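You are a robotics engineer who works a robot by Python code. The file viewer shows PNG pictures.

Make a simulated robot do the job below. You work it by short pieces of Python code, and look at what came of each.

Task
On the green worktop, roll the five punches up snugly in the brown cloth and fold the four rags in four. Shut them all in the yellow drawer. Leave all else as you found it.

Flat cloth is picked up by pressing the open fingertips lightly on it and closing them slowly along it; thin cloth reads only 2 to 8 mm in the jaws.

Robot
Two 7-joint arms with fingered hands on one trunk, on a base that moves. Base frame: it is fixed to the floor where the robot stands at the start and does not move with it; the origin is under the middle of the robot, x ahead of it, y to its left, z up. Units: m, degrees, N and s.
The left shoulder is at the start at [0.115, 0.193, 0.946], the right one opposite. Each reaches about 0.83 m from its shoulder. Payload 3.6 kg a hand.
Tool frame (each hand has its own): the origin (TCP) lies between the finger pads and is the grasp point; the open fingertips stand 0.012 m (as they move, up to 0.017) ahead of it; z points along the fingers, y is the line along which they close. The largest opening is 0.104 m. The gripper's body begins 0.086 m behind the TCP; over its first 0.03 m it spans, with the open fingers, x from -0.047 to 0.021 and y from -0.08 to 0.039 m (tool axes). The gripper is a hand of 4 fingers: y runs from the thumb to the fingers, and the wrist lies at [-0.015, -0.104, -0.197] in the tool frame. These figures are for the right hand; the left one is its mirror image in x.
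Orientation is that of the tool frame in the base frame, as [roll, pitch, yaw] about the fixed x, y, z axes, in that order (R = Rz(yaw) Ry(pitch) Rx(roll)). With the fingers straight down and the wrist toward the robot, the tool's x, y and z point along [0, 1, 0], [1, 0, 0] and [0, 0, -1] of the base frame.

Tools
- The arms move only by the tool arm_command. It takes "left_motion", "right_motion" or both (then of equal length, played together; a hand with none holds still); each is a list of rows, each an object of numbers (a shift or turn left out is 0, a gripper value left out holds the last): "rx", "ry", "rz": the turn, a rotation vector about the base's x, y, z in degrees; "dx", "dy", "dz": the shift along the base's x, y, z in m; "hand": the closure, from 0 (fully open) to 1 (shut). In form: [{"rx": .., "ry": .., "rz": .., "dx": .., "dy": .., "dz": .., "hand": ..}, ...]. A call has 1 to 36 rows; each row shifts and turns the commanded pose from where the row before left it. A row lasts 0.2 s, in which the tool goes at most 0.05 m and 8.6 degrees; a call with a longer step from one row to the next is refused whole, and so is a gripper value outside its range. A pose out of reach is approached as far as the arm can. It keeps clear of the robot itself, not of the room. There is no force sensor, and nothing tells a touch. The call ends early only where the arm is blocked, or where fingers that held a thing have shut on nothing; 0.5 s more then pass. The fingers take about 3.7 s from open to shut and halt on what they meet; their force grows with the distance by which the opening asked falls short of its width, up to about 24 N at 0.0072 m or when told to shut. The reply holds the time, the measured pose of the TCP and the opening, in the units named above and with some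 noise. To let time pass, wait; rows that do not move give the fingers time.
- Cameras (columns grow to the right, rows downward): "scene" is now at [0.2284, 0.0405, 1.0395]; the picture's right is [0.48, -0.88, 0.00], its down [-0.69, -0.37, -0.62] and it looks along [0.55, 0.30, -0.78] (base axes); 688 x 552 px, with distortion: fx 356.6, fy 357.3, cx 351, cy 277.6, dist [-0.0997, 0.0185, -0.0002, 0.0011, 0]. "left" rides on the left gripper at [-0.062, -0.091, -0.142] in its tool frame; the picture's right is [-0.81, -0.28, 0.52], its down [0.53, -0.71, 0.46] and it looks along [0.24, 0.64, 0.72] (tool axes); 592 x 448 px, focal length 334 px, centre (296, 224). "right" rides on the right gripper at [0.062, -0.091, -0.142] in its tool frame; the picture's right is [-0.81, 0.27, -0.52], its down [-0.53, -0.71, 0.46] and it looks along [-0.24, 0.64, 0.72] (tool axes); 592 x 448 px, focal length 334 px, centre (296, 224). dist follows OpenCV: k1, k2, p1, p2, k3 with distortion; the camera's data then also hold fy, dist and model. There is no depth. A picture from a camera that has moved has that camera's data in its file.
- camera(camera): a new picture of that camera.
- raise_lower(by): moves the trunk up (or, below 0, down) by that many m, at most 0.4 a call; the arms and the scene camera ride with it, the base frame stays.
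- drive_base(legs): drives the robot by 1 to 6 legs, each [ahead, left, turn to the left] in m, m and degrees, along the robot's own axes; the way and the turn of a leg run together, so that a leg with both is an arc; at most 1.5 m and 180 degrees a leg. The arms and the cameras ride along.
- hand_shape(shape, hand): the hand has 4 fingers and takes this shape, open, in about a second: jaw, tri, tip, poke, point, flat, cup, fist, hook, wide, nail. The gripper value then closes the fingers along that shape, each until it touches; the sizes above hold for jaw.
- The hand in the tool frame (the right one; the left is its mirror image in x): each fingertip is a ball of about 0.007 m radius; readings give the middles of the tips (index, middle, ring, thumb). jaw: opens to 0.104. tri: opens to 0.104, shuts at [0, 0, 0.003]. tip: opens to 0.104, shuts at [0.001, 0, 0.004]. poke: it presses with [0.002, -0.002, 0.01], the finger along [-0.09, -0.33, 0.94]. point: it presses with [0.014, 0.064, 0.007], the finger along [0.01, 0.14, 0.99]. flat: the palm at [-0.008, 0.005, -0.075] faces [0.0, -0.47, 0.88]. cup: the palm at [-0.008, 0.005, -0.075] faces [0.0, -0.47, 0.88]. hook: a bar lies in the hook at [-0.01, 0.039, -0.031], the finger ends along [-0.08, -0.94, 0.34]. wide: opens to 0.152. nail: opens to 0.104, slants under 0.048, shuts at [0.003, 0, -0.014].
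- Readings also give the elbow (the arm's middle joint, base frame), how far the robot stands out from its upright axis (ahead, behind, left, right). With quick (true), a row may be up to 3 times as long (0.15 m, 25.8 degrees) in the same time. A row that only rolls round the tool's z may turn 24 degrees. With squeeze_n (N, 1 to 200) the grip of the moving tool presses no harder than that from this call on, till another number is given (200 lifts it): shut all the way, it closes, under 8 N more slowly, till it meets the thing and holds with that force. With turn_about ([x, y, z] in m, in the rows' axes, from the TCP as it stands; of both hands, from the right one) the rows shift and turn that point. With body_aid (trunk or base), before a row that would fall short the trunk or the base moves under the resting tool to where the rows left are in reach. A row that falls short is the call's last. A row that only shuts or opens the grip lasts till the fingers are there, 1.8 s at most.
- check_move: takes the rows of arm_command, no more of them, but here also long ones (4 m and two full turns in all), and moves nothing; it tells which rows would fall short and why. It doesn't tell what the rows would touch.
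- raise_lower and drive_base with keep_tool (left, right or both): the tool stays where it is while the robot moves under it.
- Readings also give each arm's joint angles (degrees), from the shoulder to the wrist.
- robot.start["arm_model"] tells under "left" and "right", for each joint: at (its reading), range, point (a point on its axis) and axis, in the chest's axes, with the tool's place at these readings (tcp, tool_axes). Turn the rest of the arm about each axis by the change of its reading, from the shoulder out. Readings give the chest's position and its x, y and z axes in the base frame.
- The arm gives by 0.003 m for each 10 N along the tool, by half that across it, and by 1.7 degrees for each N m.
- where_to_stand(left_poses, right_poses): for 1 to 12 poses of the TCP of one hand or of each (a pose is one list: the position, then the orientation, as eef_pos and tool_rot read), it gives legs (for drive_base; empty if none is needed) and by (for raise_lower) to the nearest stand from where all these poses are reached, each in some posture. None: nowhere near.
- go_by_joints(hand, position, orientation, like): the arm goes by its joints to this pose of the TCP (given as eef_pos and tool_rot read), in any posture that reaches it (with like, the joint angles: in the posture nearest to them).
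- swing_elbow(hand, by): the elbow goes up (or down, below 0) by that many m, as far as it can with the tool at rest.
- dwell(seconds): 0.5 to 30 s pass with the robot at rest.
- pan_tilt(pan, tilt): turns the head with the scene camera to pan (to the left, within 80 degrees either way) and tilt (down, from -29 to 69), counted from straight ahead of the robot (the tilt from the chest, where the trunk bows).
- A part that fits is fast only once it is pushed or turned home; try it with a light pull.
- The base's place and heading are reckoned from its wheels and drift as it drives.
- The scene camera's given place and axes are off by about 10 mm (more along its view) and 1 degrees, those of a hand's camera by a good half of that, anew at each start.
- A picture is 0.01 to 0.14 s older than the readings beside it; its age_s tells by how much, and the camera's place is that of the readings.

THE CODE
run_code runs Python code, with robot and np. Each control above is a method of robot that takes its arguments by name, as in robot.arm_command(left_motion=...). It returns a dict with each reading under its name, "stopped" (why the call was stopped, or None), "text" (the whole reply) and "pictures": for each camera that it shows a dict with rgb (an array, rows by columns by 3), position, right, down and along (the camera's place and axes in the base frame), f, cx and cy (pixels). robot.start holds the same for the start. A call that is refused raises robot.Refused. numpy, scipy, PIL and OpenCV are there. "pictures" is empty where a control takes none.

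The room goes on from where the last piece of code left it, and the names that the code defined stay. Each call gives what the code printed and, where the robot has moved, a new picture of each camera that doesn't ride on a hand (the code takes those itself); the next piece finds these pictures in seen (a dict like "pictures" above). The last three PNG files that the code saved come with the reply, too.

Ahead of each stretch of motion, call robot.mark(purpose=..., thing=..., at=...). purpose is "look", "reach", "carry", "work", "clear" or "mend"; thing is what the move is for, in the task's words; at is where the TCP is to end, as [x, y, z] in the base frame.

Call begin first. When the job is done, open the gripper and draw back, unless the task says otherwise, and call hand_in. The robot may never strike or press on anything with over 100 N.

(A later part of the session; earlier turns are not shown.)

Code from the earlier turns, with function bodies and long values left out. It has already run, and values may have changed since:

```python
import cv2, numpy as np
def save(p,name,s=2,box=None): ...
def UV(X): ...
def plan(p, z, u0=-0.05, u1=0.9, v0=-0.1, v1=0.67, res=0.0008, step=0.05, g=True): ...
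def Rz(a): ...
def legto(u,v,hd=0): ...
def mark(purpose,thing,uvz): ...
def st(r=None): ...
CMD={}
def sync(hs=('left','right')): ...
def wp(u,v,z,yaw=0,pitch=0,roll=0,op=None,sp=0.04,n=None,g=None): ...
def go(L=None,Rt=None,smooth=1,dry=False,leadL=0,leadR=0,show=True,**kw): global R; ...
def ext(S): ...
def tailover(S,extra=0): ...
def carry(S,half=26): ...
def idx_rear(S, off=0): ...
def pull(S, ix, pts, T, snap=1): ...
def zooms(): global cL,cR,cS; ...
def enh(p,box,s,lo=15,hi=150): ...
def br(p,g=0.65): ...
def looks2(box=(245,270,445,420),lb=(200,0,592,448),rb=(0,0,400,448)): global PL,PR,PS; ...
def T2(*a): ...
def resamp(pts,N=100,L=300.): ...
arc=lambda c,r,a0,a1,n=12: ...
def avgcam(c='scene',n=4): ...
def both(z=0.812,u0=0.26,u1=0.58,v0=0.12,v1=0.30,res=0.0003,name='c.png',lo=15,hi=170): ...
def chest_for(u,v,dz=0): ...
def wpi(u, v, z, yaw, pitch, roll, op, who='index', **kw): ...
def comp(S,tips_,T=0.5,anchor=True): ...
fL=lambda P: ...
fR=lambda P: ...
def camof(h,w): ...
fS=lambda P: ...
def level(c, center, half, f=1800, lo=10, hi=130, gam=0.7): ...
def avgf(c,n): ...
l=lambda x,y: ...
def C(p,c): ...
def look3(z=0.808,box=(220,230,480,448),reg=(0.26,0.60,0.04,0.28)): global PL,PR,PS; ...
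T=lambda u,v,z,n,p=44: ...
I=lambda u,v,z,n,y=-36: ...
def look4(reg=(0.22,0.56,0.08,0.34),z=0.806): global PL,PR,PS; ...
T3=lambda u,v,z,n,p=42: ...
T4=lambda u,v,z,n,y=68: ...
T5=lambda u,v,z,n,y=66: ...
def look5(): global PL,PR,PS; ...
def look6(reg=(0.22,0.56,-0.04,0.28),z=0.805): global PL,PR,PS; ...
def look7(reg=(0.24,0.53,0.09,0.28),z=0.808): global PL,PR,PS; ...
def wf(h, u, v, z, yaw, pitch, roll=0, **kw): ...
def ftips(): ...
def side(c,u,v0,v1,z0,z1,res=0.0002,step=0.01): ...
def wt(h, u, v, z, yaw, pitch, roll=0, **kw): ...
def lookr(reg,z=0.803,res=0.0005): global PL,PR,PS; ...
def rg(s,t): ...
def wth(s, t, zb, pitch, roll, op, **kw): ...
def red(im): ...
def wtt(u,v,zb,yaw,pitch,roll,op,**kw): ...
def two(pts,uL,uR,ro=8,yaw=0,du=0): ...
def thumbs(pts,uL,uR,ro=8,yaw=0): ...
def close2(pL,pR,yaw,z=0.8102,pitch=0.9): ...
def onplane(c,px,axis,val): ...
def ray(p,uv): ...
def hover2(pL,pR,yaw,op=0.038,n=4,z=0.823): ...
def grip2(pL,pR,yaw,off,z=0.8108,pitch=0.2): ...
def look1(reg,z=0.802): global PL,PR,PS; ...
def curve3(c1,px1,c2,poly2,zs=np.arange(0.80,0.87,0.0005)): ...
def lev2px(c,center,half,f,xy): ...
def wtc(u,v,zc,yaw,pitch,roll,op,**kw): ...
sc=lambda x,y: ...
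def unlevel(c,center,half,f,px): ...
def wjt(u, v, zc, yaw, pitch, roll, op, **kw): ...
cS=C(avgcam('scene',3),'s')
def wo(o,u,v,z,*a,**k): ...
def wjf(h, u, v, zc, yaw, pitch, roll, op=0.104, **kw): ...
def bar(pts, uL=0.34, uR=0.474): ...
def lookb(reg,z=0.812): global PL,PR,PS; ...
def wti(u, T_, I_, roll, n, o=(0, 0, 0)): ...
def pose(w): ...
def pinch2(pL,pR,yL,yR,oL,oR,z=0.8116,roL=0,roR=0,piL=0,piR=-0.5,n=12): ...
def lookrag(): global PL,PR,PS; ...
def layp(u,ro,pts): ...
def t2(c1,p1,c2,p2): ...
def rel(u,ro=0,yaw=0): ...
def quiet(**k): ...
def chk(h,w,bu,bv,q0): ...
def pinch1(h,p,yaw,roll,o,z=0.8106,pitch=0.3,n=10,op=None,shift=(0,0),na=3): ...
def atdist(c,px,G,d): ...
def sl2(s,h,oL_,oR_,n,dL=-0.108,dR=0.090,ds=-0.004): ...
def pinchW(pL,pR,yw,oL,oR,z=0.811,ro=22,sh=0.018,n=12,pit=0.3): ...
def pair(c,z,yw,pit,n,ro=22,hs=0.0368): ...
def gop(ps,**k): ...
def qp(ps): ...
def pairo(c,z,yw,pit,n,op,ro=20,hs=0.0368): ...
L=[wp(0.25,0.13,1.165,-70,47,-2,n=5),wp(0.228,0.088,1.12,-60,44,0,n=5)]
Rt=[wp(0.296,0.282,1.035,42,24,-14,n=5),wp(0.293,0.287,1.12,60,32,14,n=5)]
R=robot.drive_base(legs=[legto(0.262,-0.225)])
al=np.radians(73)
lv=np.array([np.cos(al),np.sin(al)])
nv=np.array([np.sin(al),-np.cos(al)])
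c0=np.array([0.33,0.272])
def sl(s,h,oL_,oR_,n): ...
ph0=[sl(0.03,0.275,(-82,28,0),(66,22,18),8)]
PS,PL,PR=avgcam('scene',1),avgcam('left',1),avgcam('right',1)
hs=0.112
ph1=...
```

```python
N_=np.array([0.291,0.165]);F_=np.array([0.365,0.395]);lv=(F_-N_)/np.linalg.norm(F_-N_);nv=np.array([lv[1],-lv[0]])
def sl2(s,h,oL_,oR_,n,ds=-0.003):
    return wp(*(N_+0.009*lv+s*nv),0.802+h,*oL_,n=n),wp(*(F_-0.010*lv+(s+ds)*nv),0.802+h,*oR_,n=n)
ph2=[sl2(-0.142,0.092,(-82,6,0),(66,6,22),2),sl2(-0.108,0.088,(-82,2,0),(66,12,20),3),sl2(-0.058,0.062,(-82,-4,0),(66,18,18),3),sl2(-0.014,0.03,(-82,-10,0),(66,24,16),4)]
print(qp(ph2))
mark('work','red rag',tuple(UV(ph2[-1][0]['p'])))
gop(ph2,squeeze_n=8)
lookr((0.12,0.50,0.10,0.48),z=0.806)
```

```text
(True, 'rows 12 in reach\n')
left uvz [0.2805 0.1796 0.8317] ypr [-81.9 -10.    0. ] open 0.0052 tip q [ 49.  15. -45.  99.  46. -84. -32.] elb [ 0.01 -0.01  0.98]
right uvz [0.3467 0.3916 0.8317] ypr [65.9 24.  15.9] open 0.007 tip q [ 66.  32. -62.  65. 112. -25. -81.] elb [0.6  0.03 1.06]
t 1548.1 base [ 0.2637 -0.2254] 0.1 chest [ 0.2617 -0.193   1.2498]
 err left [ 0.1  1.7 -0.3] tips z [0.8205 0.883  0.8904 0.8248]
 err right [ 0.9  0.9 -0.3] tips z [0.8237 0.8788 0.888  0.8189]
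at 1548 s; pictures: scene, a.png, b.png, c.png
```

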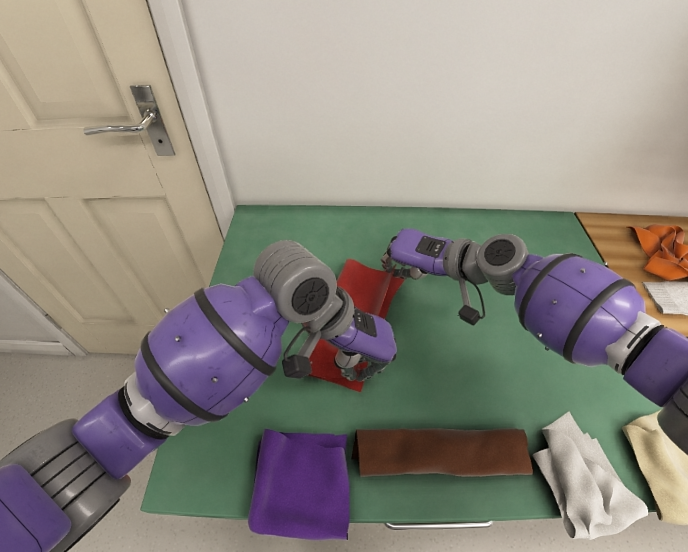

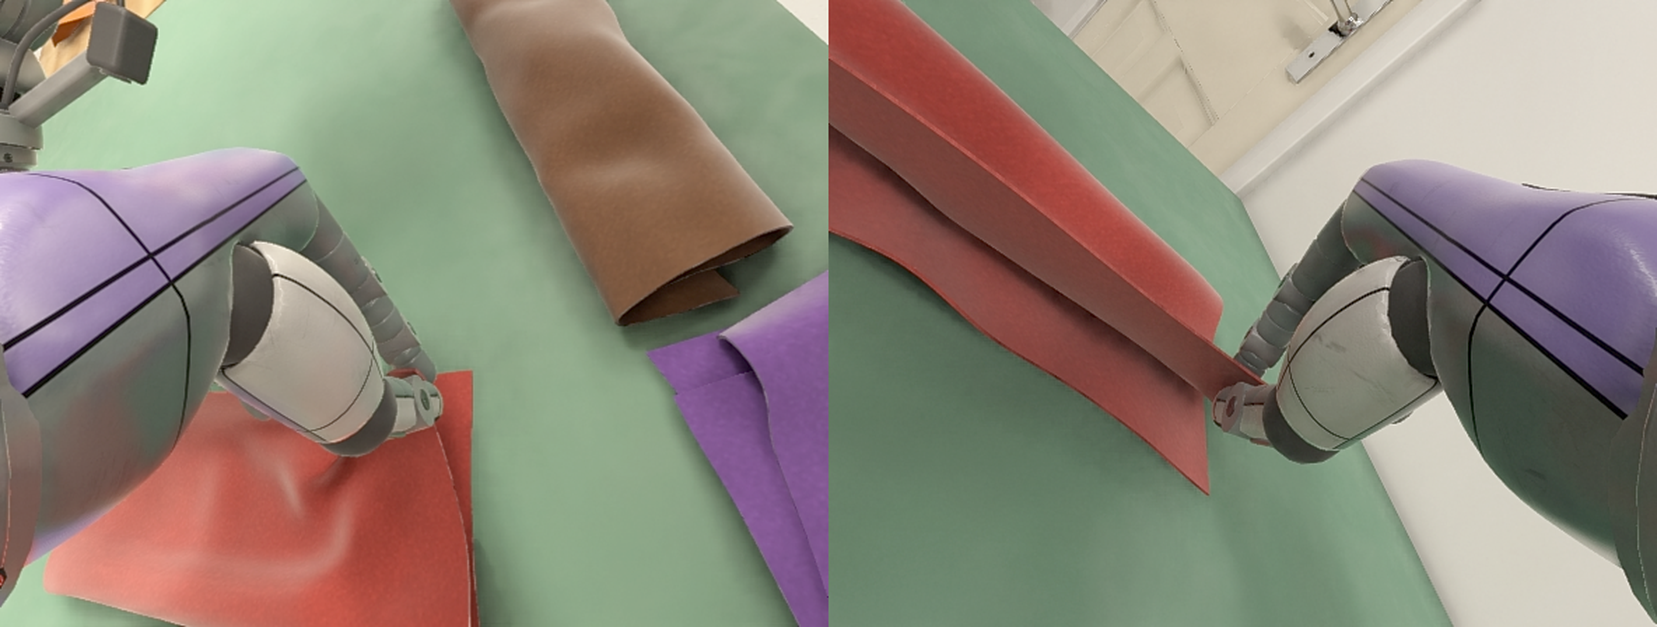

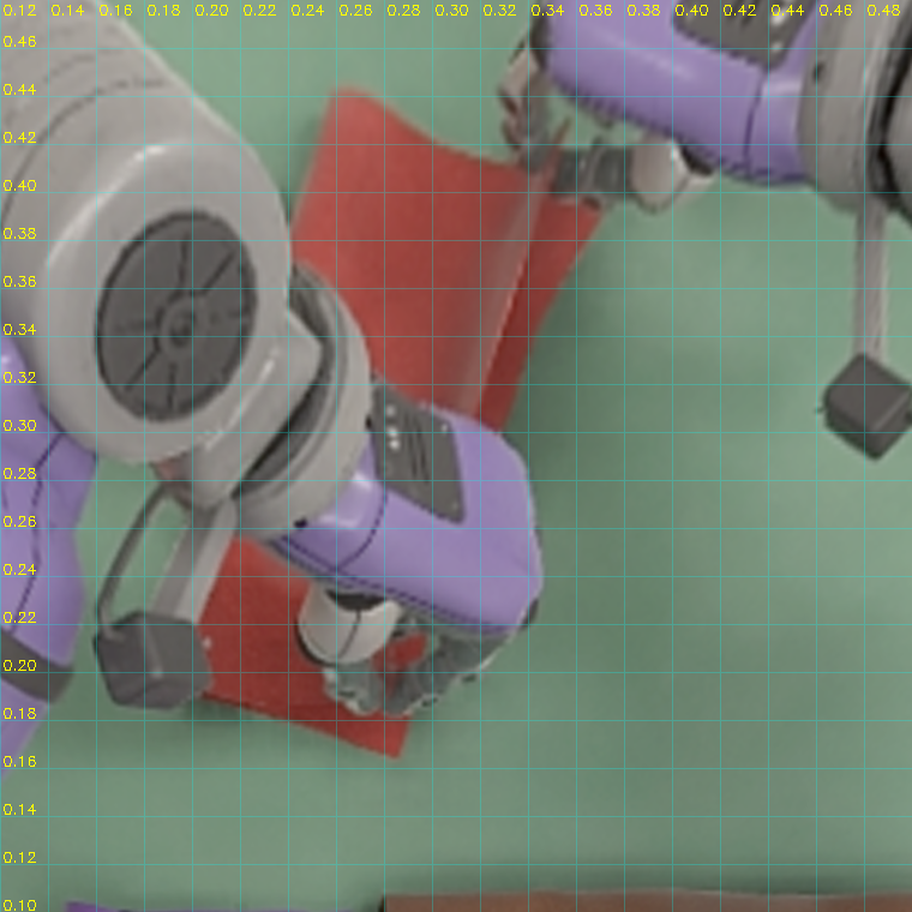

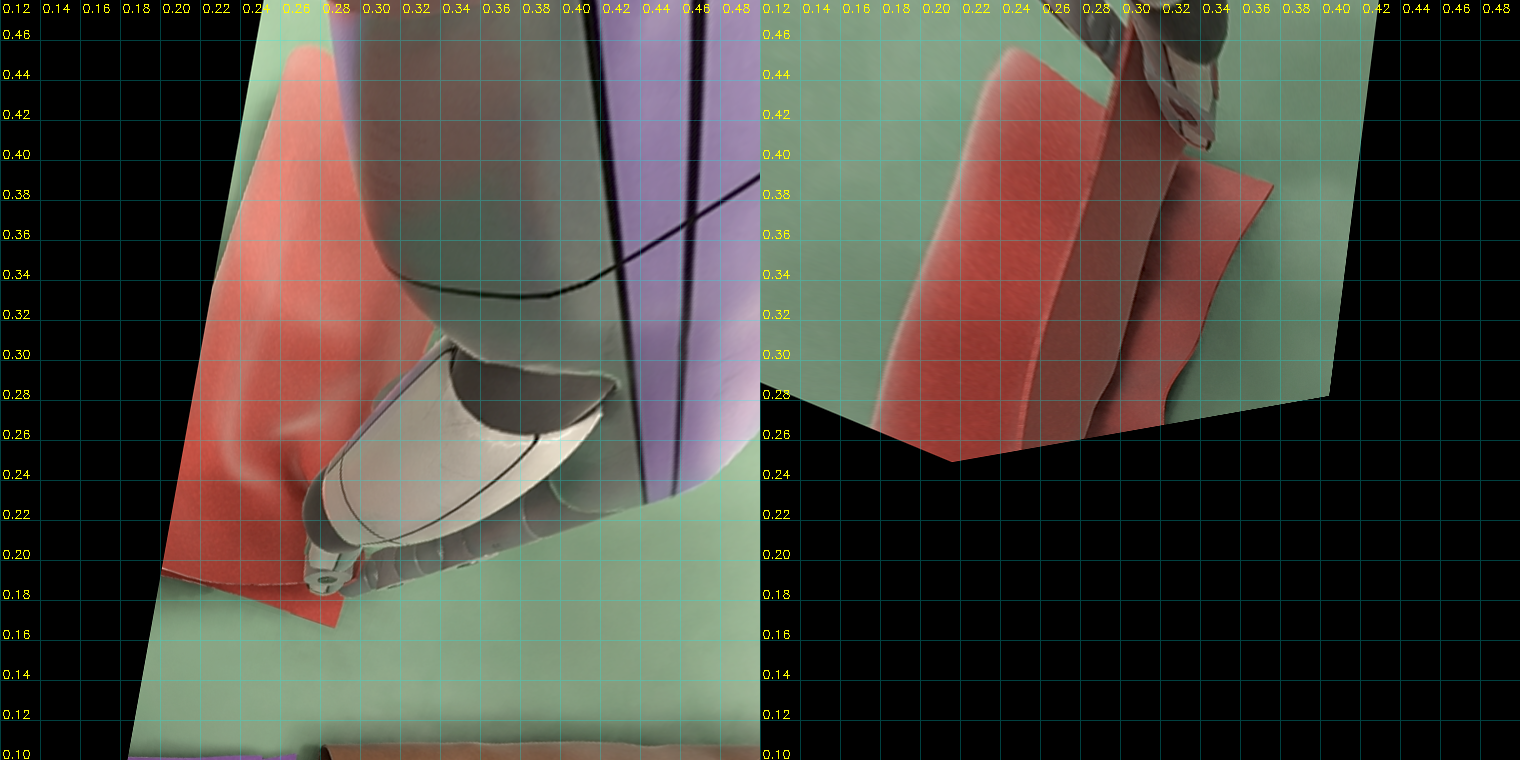

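```python
pL=np.array([0.280,0.174]);pR=np.array([0.356,0.386])
yL=np.array([np.sin(np.radians(82)),np.cos(np.radians(82))]);yR=np.array([-np.sin(np.radians(66)),np.cos(np.radians(66))])
L=[wp(*pL,0.824,-82,-10,0,n=2),wp(*(pL+0.012*yL),0.823,-82,-6,0,op=0.026,n=6),wp(*(pL+0.030*yL),0.836,-80,0,0,op=0.034,n=3),wp(0.28,0.20,0.885,-62,6,6,op=0.044,n=3),wp(0.21,0.27,0.89,-35,6,14,op=0.046,n=4)]
Rt=[wp(*pR,0.826,66,20,16,n=2),wp(*(pR-0.012*yR),0.825,66,12,16,op=0.026,n=6),wp(*(pR-0.030*yR),0.838,62,8,12,op=0.034,n=3),wp(0.40,0.35,0.885,46,8,2,op=0.044,n=3),wp(0.39,0.30,0.89,20,8,-10,op=0.046,n=4)]
print(quiet(L=L,Rt=Rt))
mark('clear','red rag',(0.21,0.27,0.89))
go(L=L,Rt=Rt,squeeze_n=7)
lookr((0.12,0.50,0.10,0.48),z=0.806)
```

```text
(True, 'rows 18 in reach\n')
left uvz [0.2098 0.2698 0.8895] ypr [-35.2   6.1  14.3] open 0.0435 tip q [ 40.  18. -20. 103.  44. -74.  -5.] elb [-0.02 -0.05  0.97]
right uvz [0.3895 0.3005 0.8899] ypr [19.8  8.2 -9.9] open 0.0447 tip q [ 75.  53. -77. 106.  41. -39.  49.] elb [ 0.69 -0.    1.12]
t 1552.9 base [ 0.2637 -0.2254] 0.1 chest [ 0.2615 -0.1929  1.2497]
 err left [-0.2 -0.2 -0.5] tips z [0.8822 0.9254 0.9292 0.8764]
 err right [-0.5  0.5 -0.1] tips z [0.8835 0.9264 0.9311 0.8755]
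at 1553 s; pictures: scene, a.png, b.png, c.png
```

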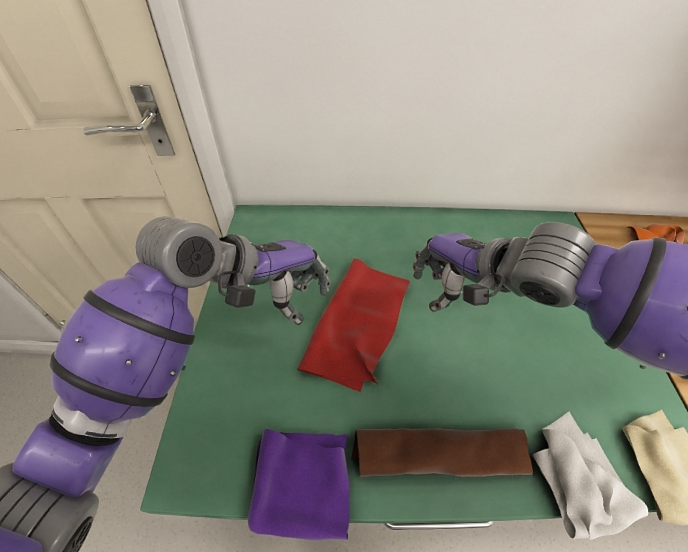

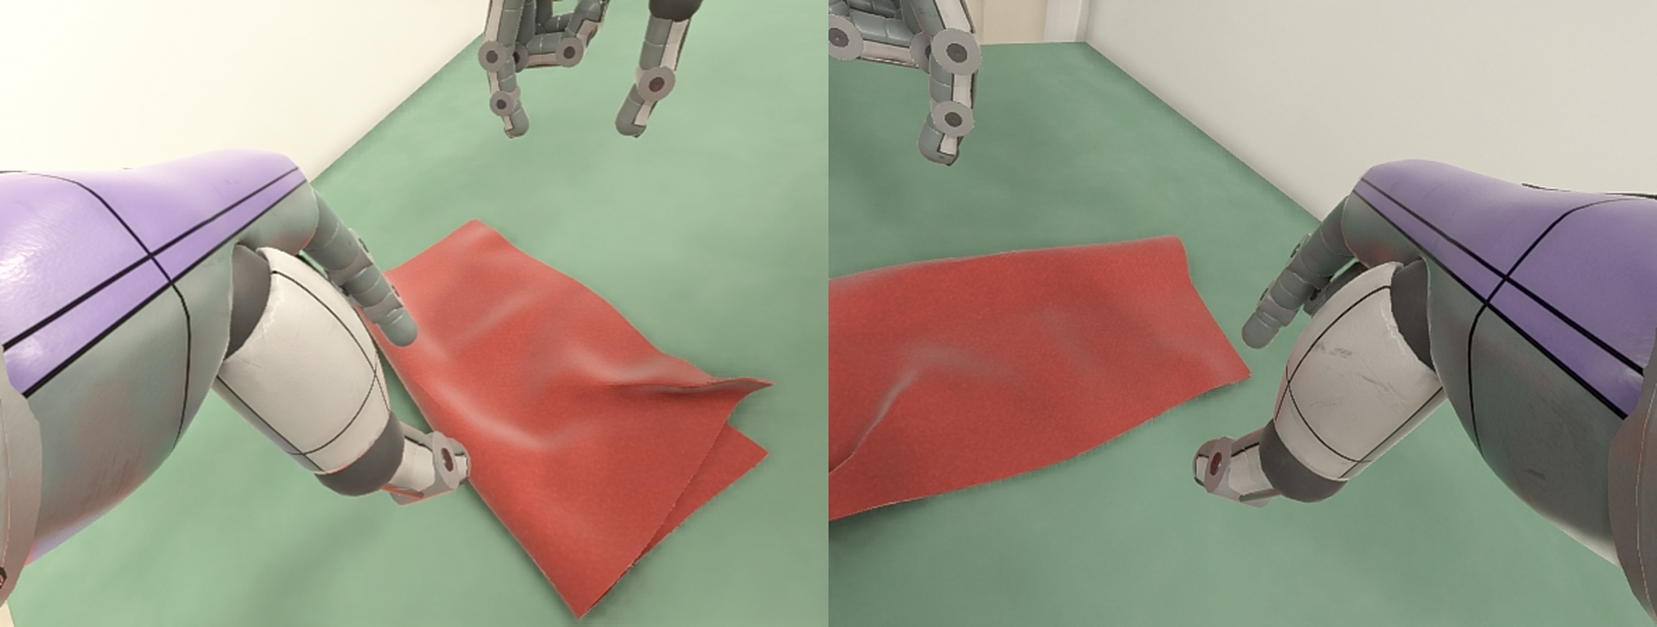

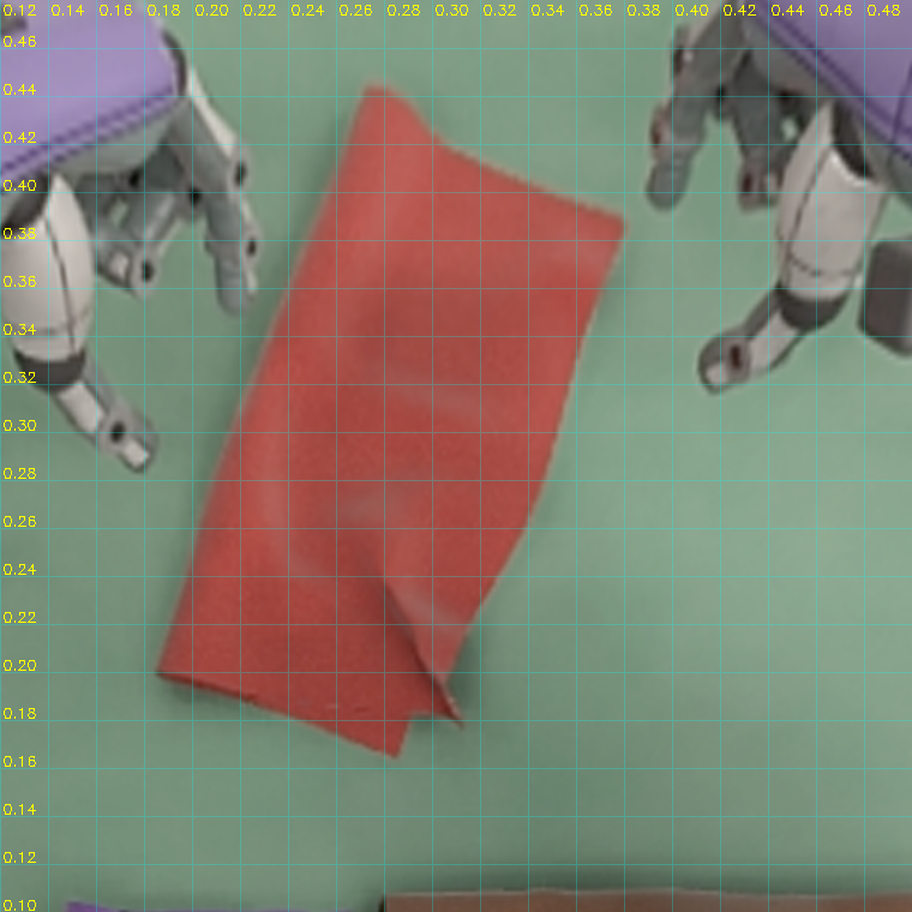

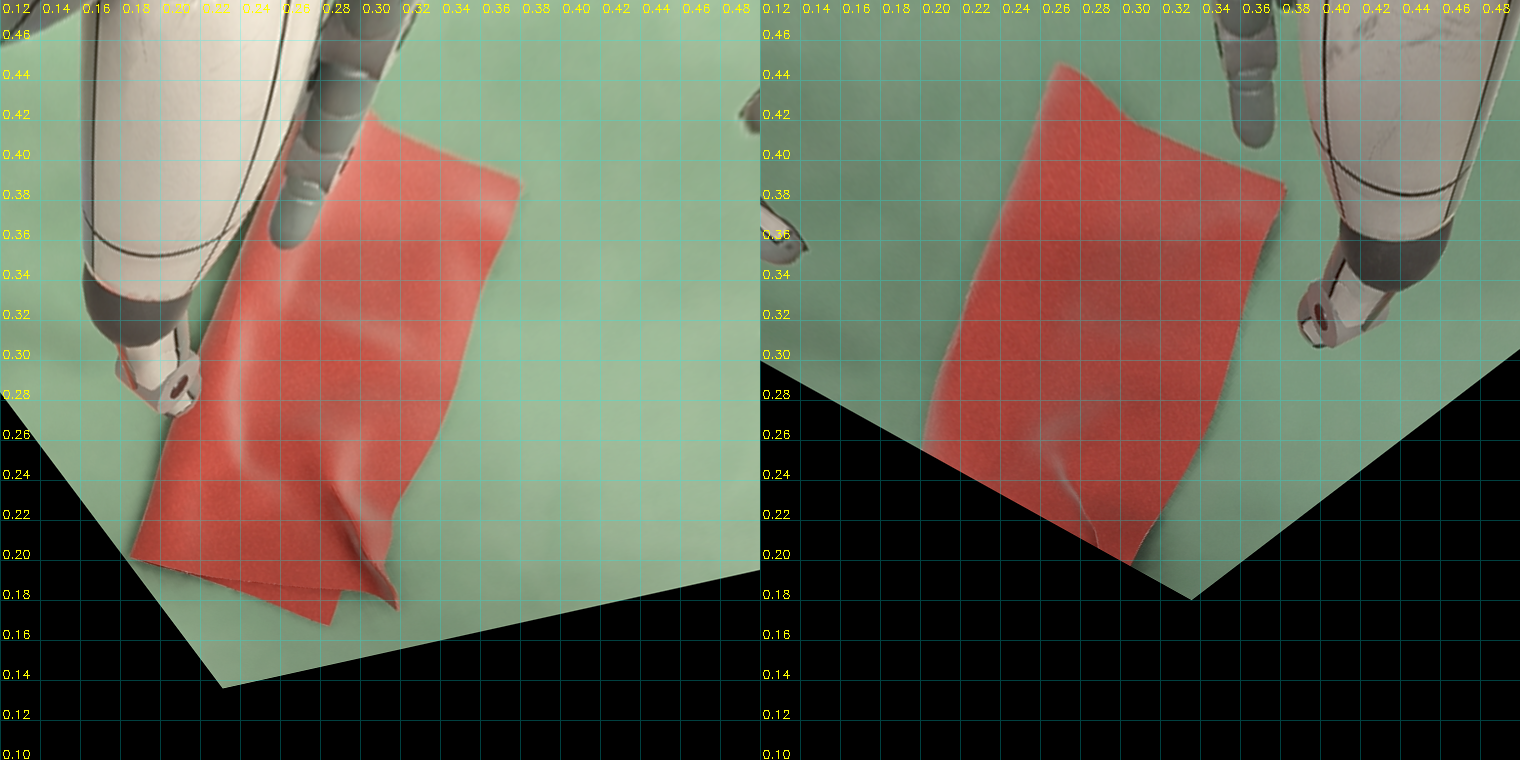

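```python
pL=np.array([0.243,0.3105]);pR=np.array([0.311,0.2845]);yw=-21
L=[wp(0.228,0.298,0.865,-27,3,18,op=0.046,n=3),wp(*pL,0.832,yw,0.2,22,n=3),wp(*pL,0.832,yw,0.2,22,n=1)]
Rt=[wp(0.345,0.29,0.865,-2,4,-17,op=0.046,n=3),wp(*pR,0.832,yw,0.2,-22,n=3),wp(*pR,0.832,yw,0.2,-22,n=1)]
print(quiet(L=L,Rt=Rt))
mark('reach','red rag',(*pL,0.811))
go(L=L,Rt=Rt,squeeze_n=7,show=False)
oL,oR=[UV(R[h+'_eef_pos'])-UV(CMD[h][0]) for h in ('left','right')];print(oL,oR)
pinchW(pL,pR,yw,oL,oR,z=0.8108)
lookr((0.14,0.44,0.14,0.46),z=0.808,res=0.0004)
```

```text
(True, 'rows 7 in reach\n')
[-0.0006 -0.0001 -0.0005] [ 0.0002  0.0003 -0.0001]
left [[0.2549, 0.3376, 0.81], [0.218, 0.3162, 0.8537], [0.1999, 0.3205, 0.8554], [0.2329, 0.2812, 0.8106]]
right [[0.3206, 0.3136, 0.8097], [0.3343, 0.2727, 0.8527], [0.349, 0.2629, 0.8543], [0.2982, 0.2556, 0.8099]]
left uvz [0.2499 0.3278 0.8117] ypr [-20.9  -0.1  21.8] open 0.0122 tip q [ 49.  12. -29.  76.  40. -58.   7.] elb [ 0.02 -0.01  0.98]
right uvz [0.3172 0.301  0.8116] ypr [-21.2   0.2 -22.1] open 0.0157 tip q [ 58.  32. -68.  98.   9. -63.  98.] elb [0.59 0.   1.03]
t 1559.1 base [ 0.2637 -0.2253] 0.1 chest [ 0.2616 -0.193   1.2498]
 err left [-0.1  0.4 -0.3] tips z [0.8033 0.856  0.8569 0.8043]
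 err right [-0.1  0.   0. ] tips z [0.8026 0.8554 0.8558 0.8045]
left [[0.2543, 0.3343, 0.8103], [0.2212, 0.3366, 0.863], [0.2046, 0.3415, 0.8639], [0.2488, 0.3185, 0.8113]]
right [[0.3187, 0.3086, 0.8096], [0.3449, 0.2869, 0.8624], [0.3609, 0.2798, 0.8628], [0.3127, 0.2925, 0.8115]]
at 1559 s; pictures: scene, a.png, b.png, c.png
```

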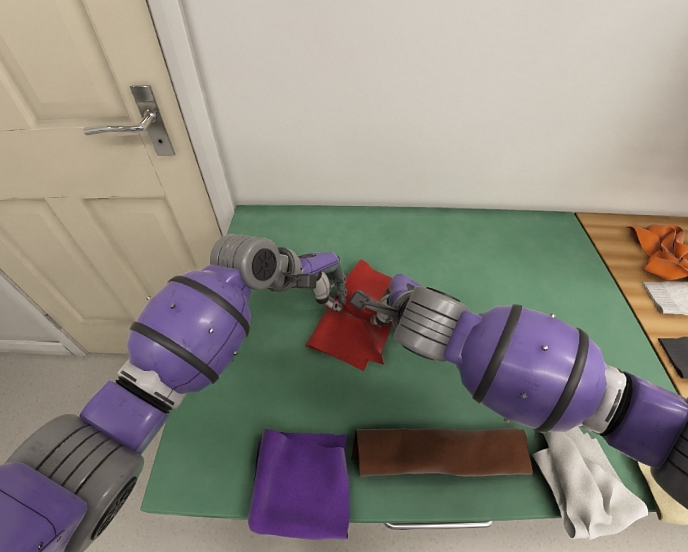

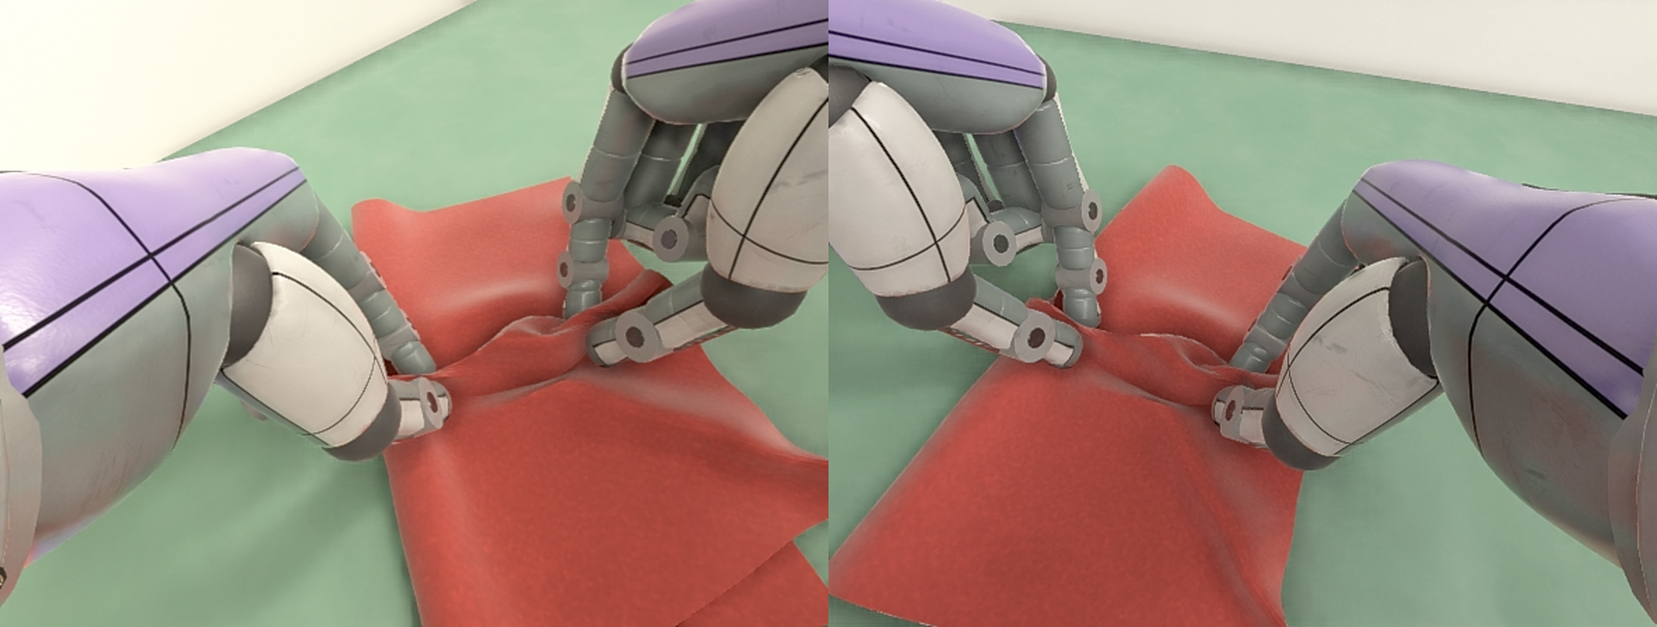

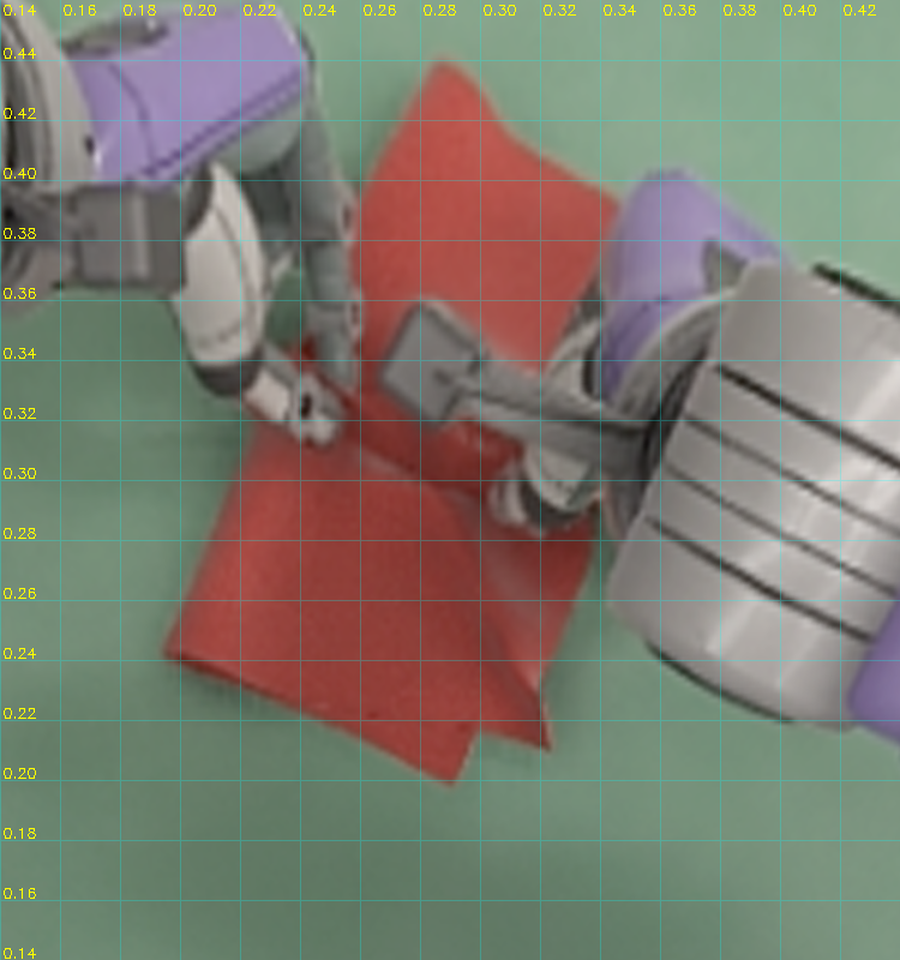

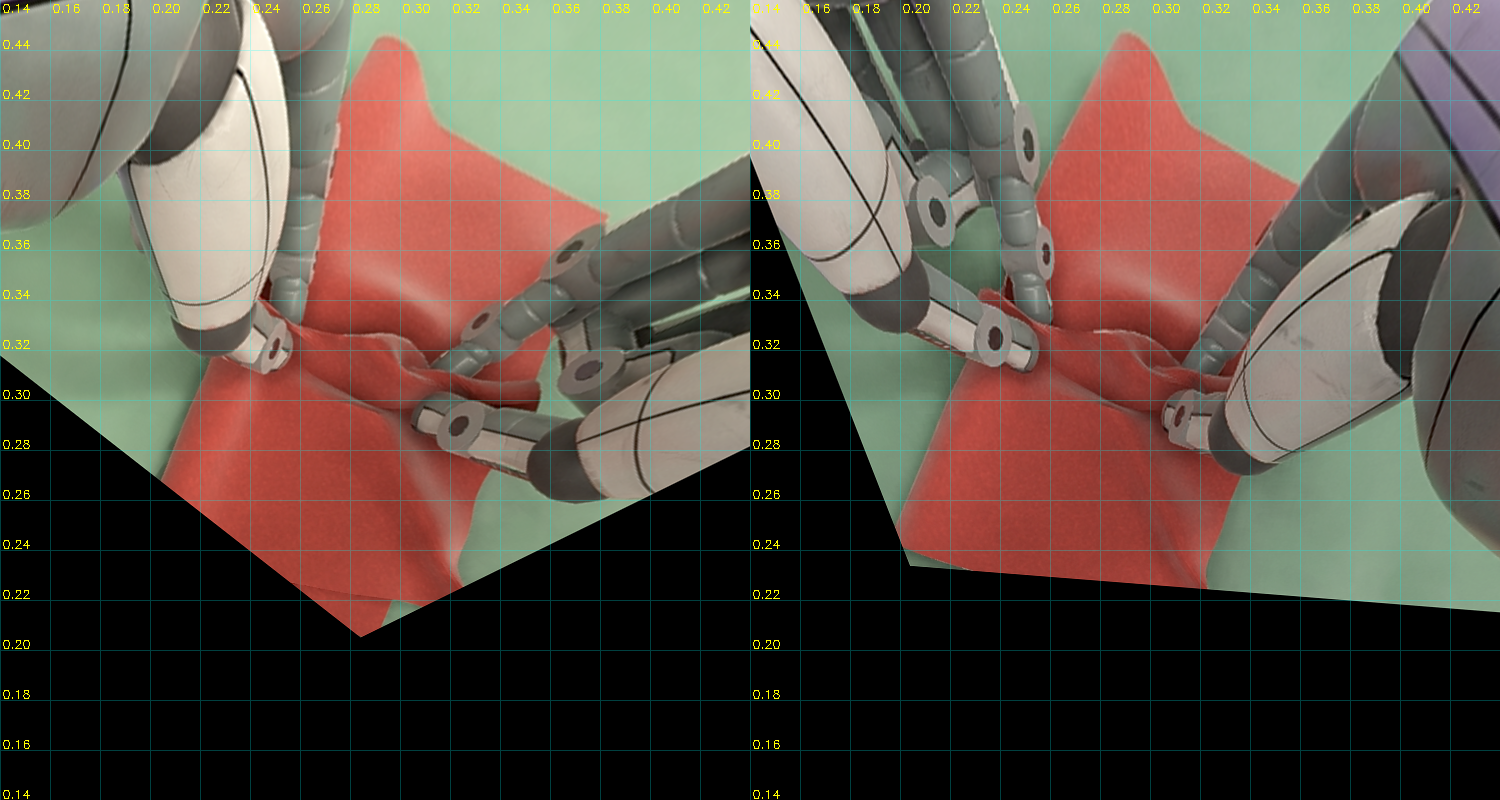

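```python
cc=np.array([0.2836,0.3143])
mark('work','red rag',(0.25,0.328,0.89))
gop([pair(cc,0.83,-21,0.3,3,hs=0.0367),pair(cc,0.89,-21,10,5,hs=0.038)],squeeze_n=9)
lookr((0.14,0.44,0.14,0.46),z=0.804,res=0.0004)
```

```text
left uvz [0.2473 0.3277 0.8891] ypr [-20.9   9.6  22. ] open 0.0061 tip q [ 46.  15. -26.  93.  39. -60.  11.] elb [-0.   -0.02  0.98]
right uvz [0.3194 0.3016 0.8895] ypr [-21.3  10.1 -22.2] open 0.011 tip q [ 60.  34. -67. 111.   2. -74.  98.] elb [0.61 0.01 1.04]
t 1561.2 base [ 0.2637 -0.2254] 0.1 chest [ 0.2614 -0.1931  1.2502]
 err left [-0.8 -0.3 -0.9] tips z [0.8807 0.9322 0.9328 0.8796]
 err right [ 0.3  1.  -0.5] tips z [0.8818 0.9319 0.9322 0.881 ]
at 1562 s; pictures: scene, a.png, b.png, c.png
```

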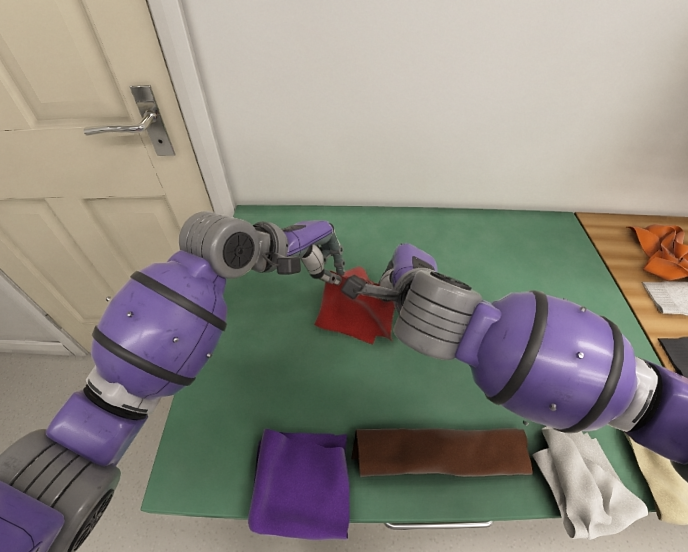

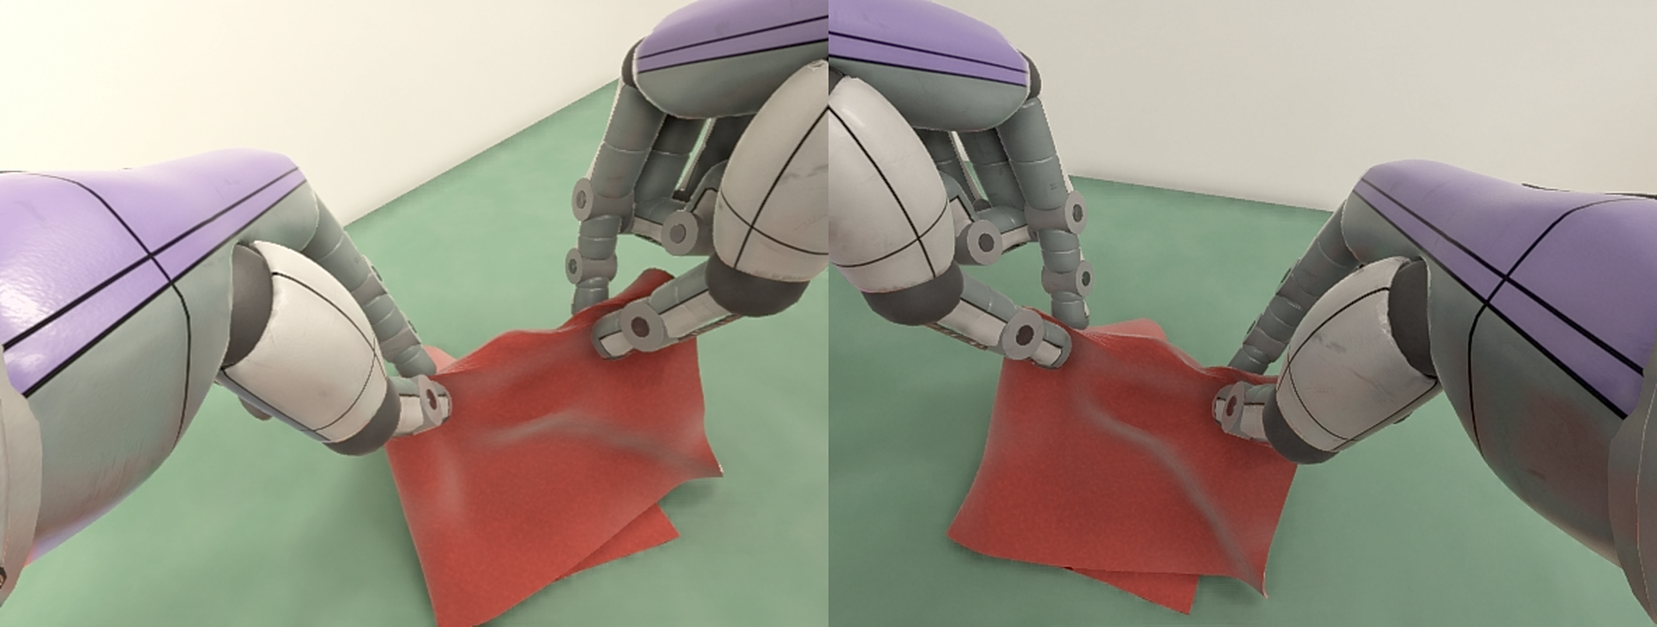

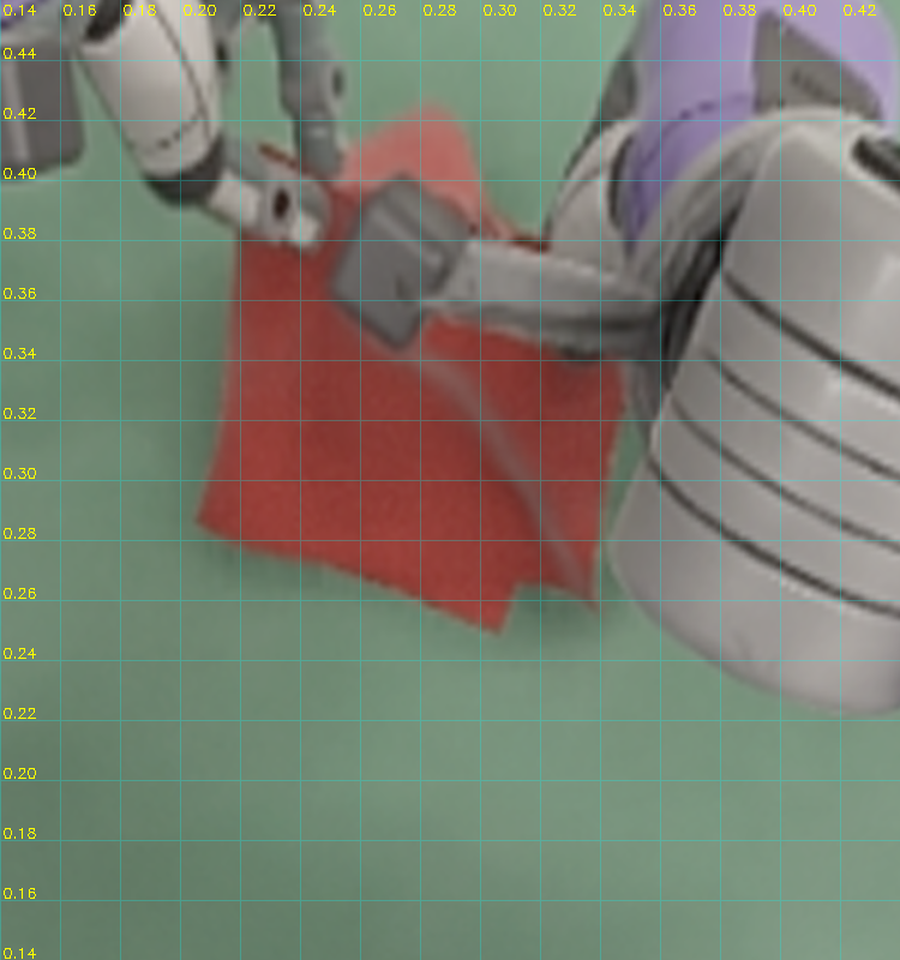

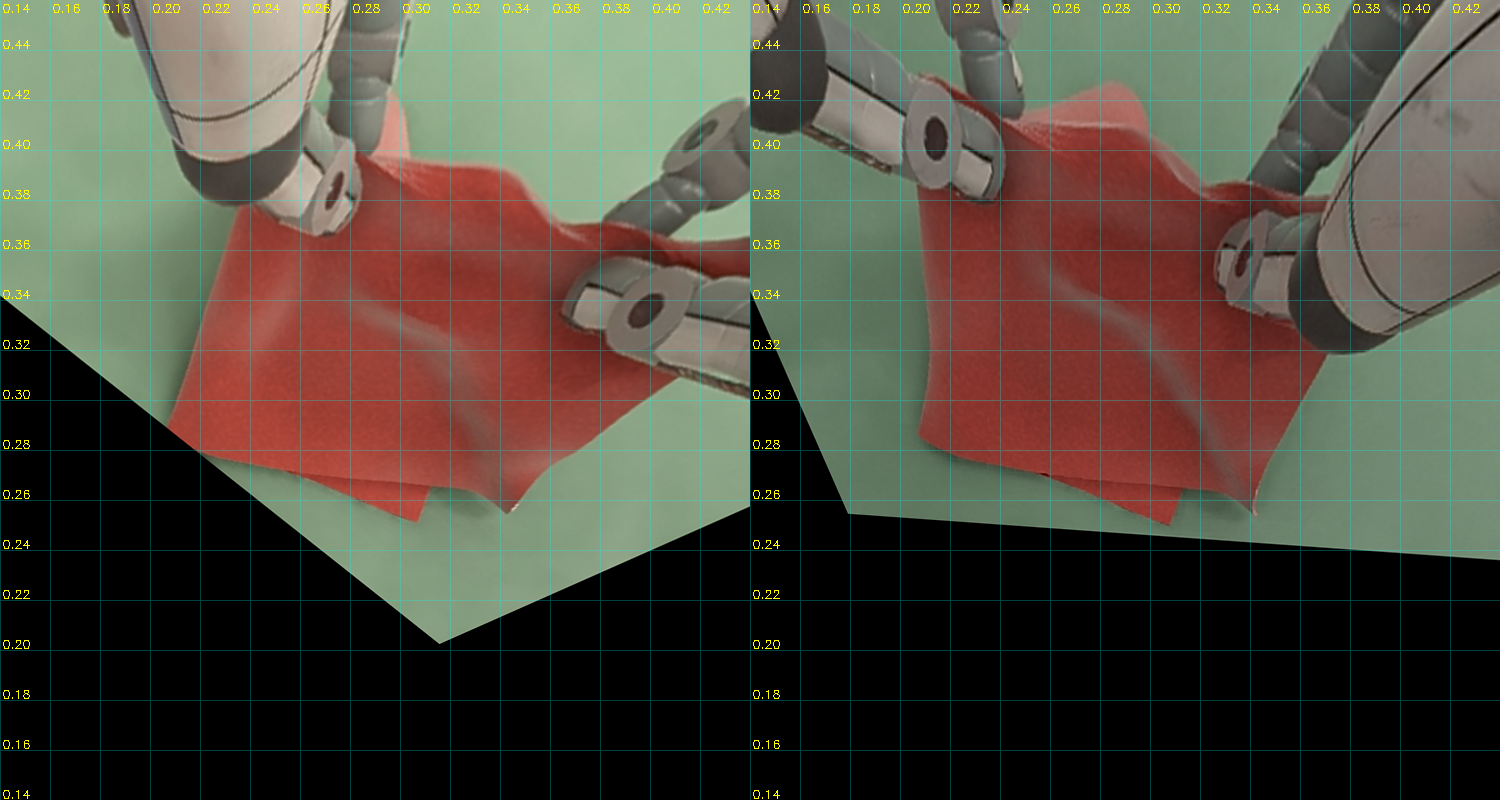

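```python
mark('carry','red rag',(0.03,0.16,0.94))
gop([pair(cc,0.92,-19,17,3,hs=0.038),pair((0.26,0.315),0.94,-12,25,3,hs=0.038),pair((0.195,0.315),0.94,0,32,4,ro=21,hs=0.038)],squeeze_n=9,show=False)
R=robot.drive_base(legs=[legto(0.135,-0.38)]);sync();st()
PS,PL,PR=avgcam('scene',2),avgcam('left',2),avgcam('right',2);zooms()
save(np.hstack([br(PL)['rgb'],br(PR)['rgb']]),'a.png',1.4)
save(plan(br(cS),0.806,-0.1,0.4,-0.05,0.36,res=0.0005,step=0.02),'b.png',1)
```

```text
left uvz [0.0309 0.1642 0.9393] ypr [ 0.2 31.8 21. ] open 0.0061 tip q [ 24.  15. -12. 116.  15. -43.  20.] elb [-0.13 -0.28  0.94]
right uvz [0.1074 0.1634 0.9392] ypr [ -0.2  32.  -21. ] open 0.011 tip q [ 64.  30. -75. 110. -17. -59.  94.] elb [ 0.46 -0.12  1.04]
t 1566.8 base [ 0.1287 -0.3758] 0.3 chest [ 0.1355 -0.3443  1.2496]
at 1569 s; pictures: scene, a.png, b.png
```

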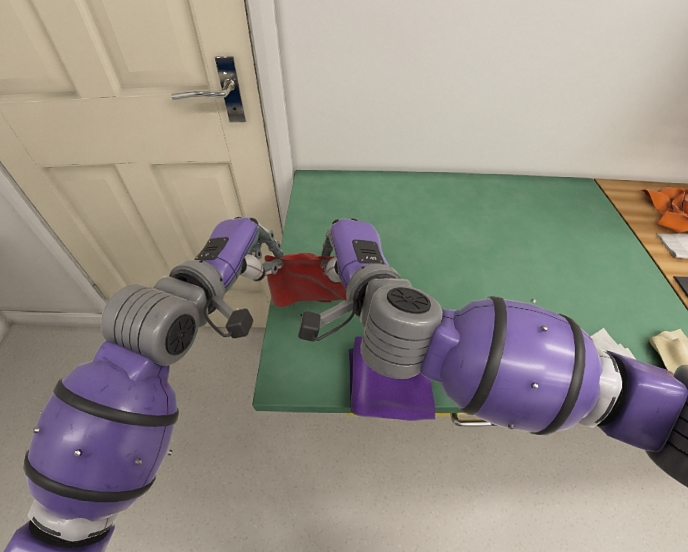

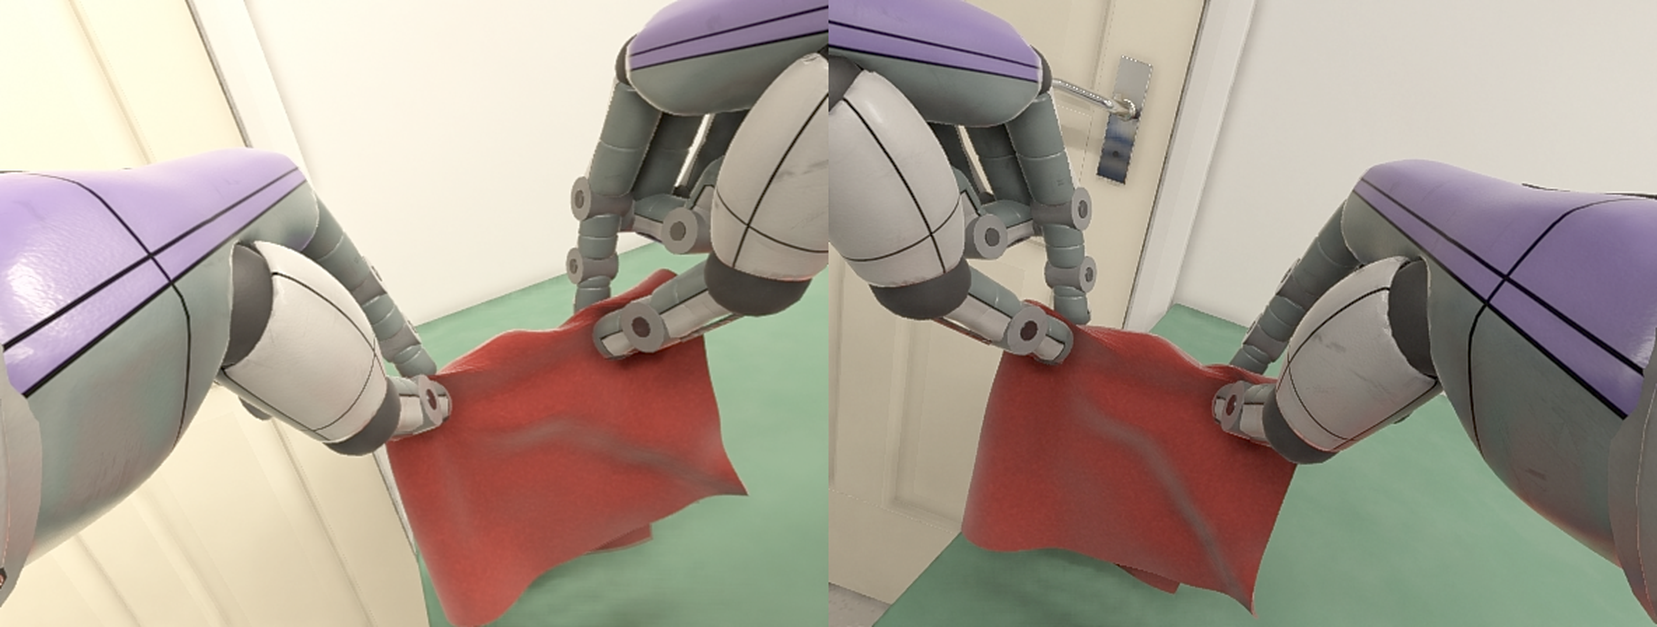

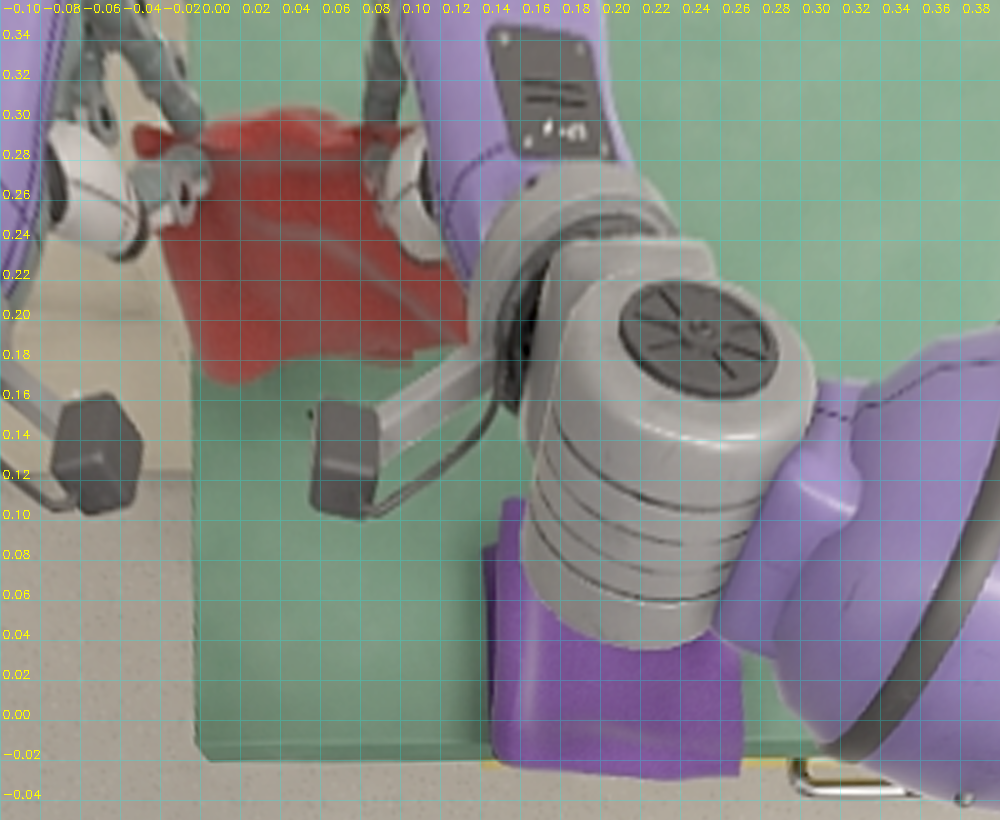

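```python
lay=[(0.148,0.926,37,2),(0.120,0.909,42,2),(0.090,0.894,46,2),(0.055,0.878,50,2),(0.022,0.855,54,2),(-0.003,0.832,58,2),(-0.016,0.818,61,2)]
ps=[pair((0.066,v),z,0,p,n,ro=20,hs=0.038) for v,z,p,n in lay]
ps2=[pairo((0.066,-0.018),0.817,0,61,5,0.028,hs=0.038),pairo((0.066,-0.055),0.822,0,60,3,0.036,hs=0.038),pairo((0.075,-0.07),0.85,0,54,3,0.04,hs=0.05)]
print(qp(ps+ps2))
mark('carry','red rag',(0.028,-0.016,0.818))
gop(ps,squeeze_n=9)
mark('clear','red rag',(0.025,-0.07,0.85))
gop(ps2,squeeze_n=7,show=False)
lookrag()
save(br(PS)['rgb'],'c.png',6,(235,305,455,435))
```

```text
(True, 'rows 25 in reach\n')
left uvz [ 0.0278 -0.0147  0.8179] ypr [ 0.  60.8 20. ] open 0.0061 tip q [-11.  12. -13.  98.   3.  35.  10.] elb [-0.12 -0.46  0.97]
right uvz [ 0.1044 -0.0153  0.8177] ypr [ -0.1  61.  -20.1] open 0.011 tip q [ 35.  25. -92.  91. -92. -75. 128.] elb [ 0.44 -0.25  0.96]
t 1573.1 base [ 0.1284 -0.3761] 0.3 chest [ 0.1355 -0.3443  1.2497]
 err left [-0.2  1.3 -0.1] tips z [0.8151 0.8345 0.834  0.8034]
 err right [ 0.4  0.7 -0.3] tips z [0.8165 0.8332 0.833  0.8036]
at 1576 s; pictures: scene, a.png, b.png, c.png
```

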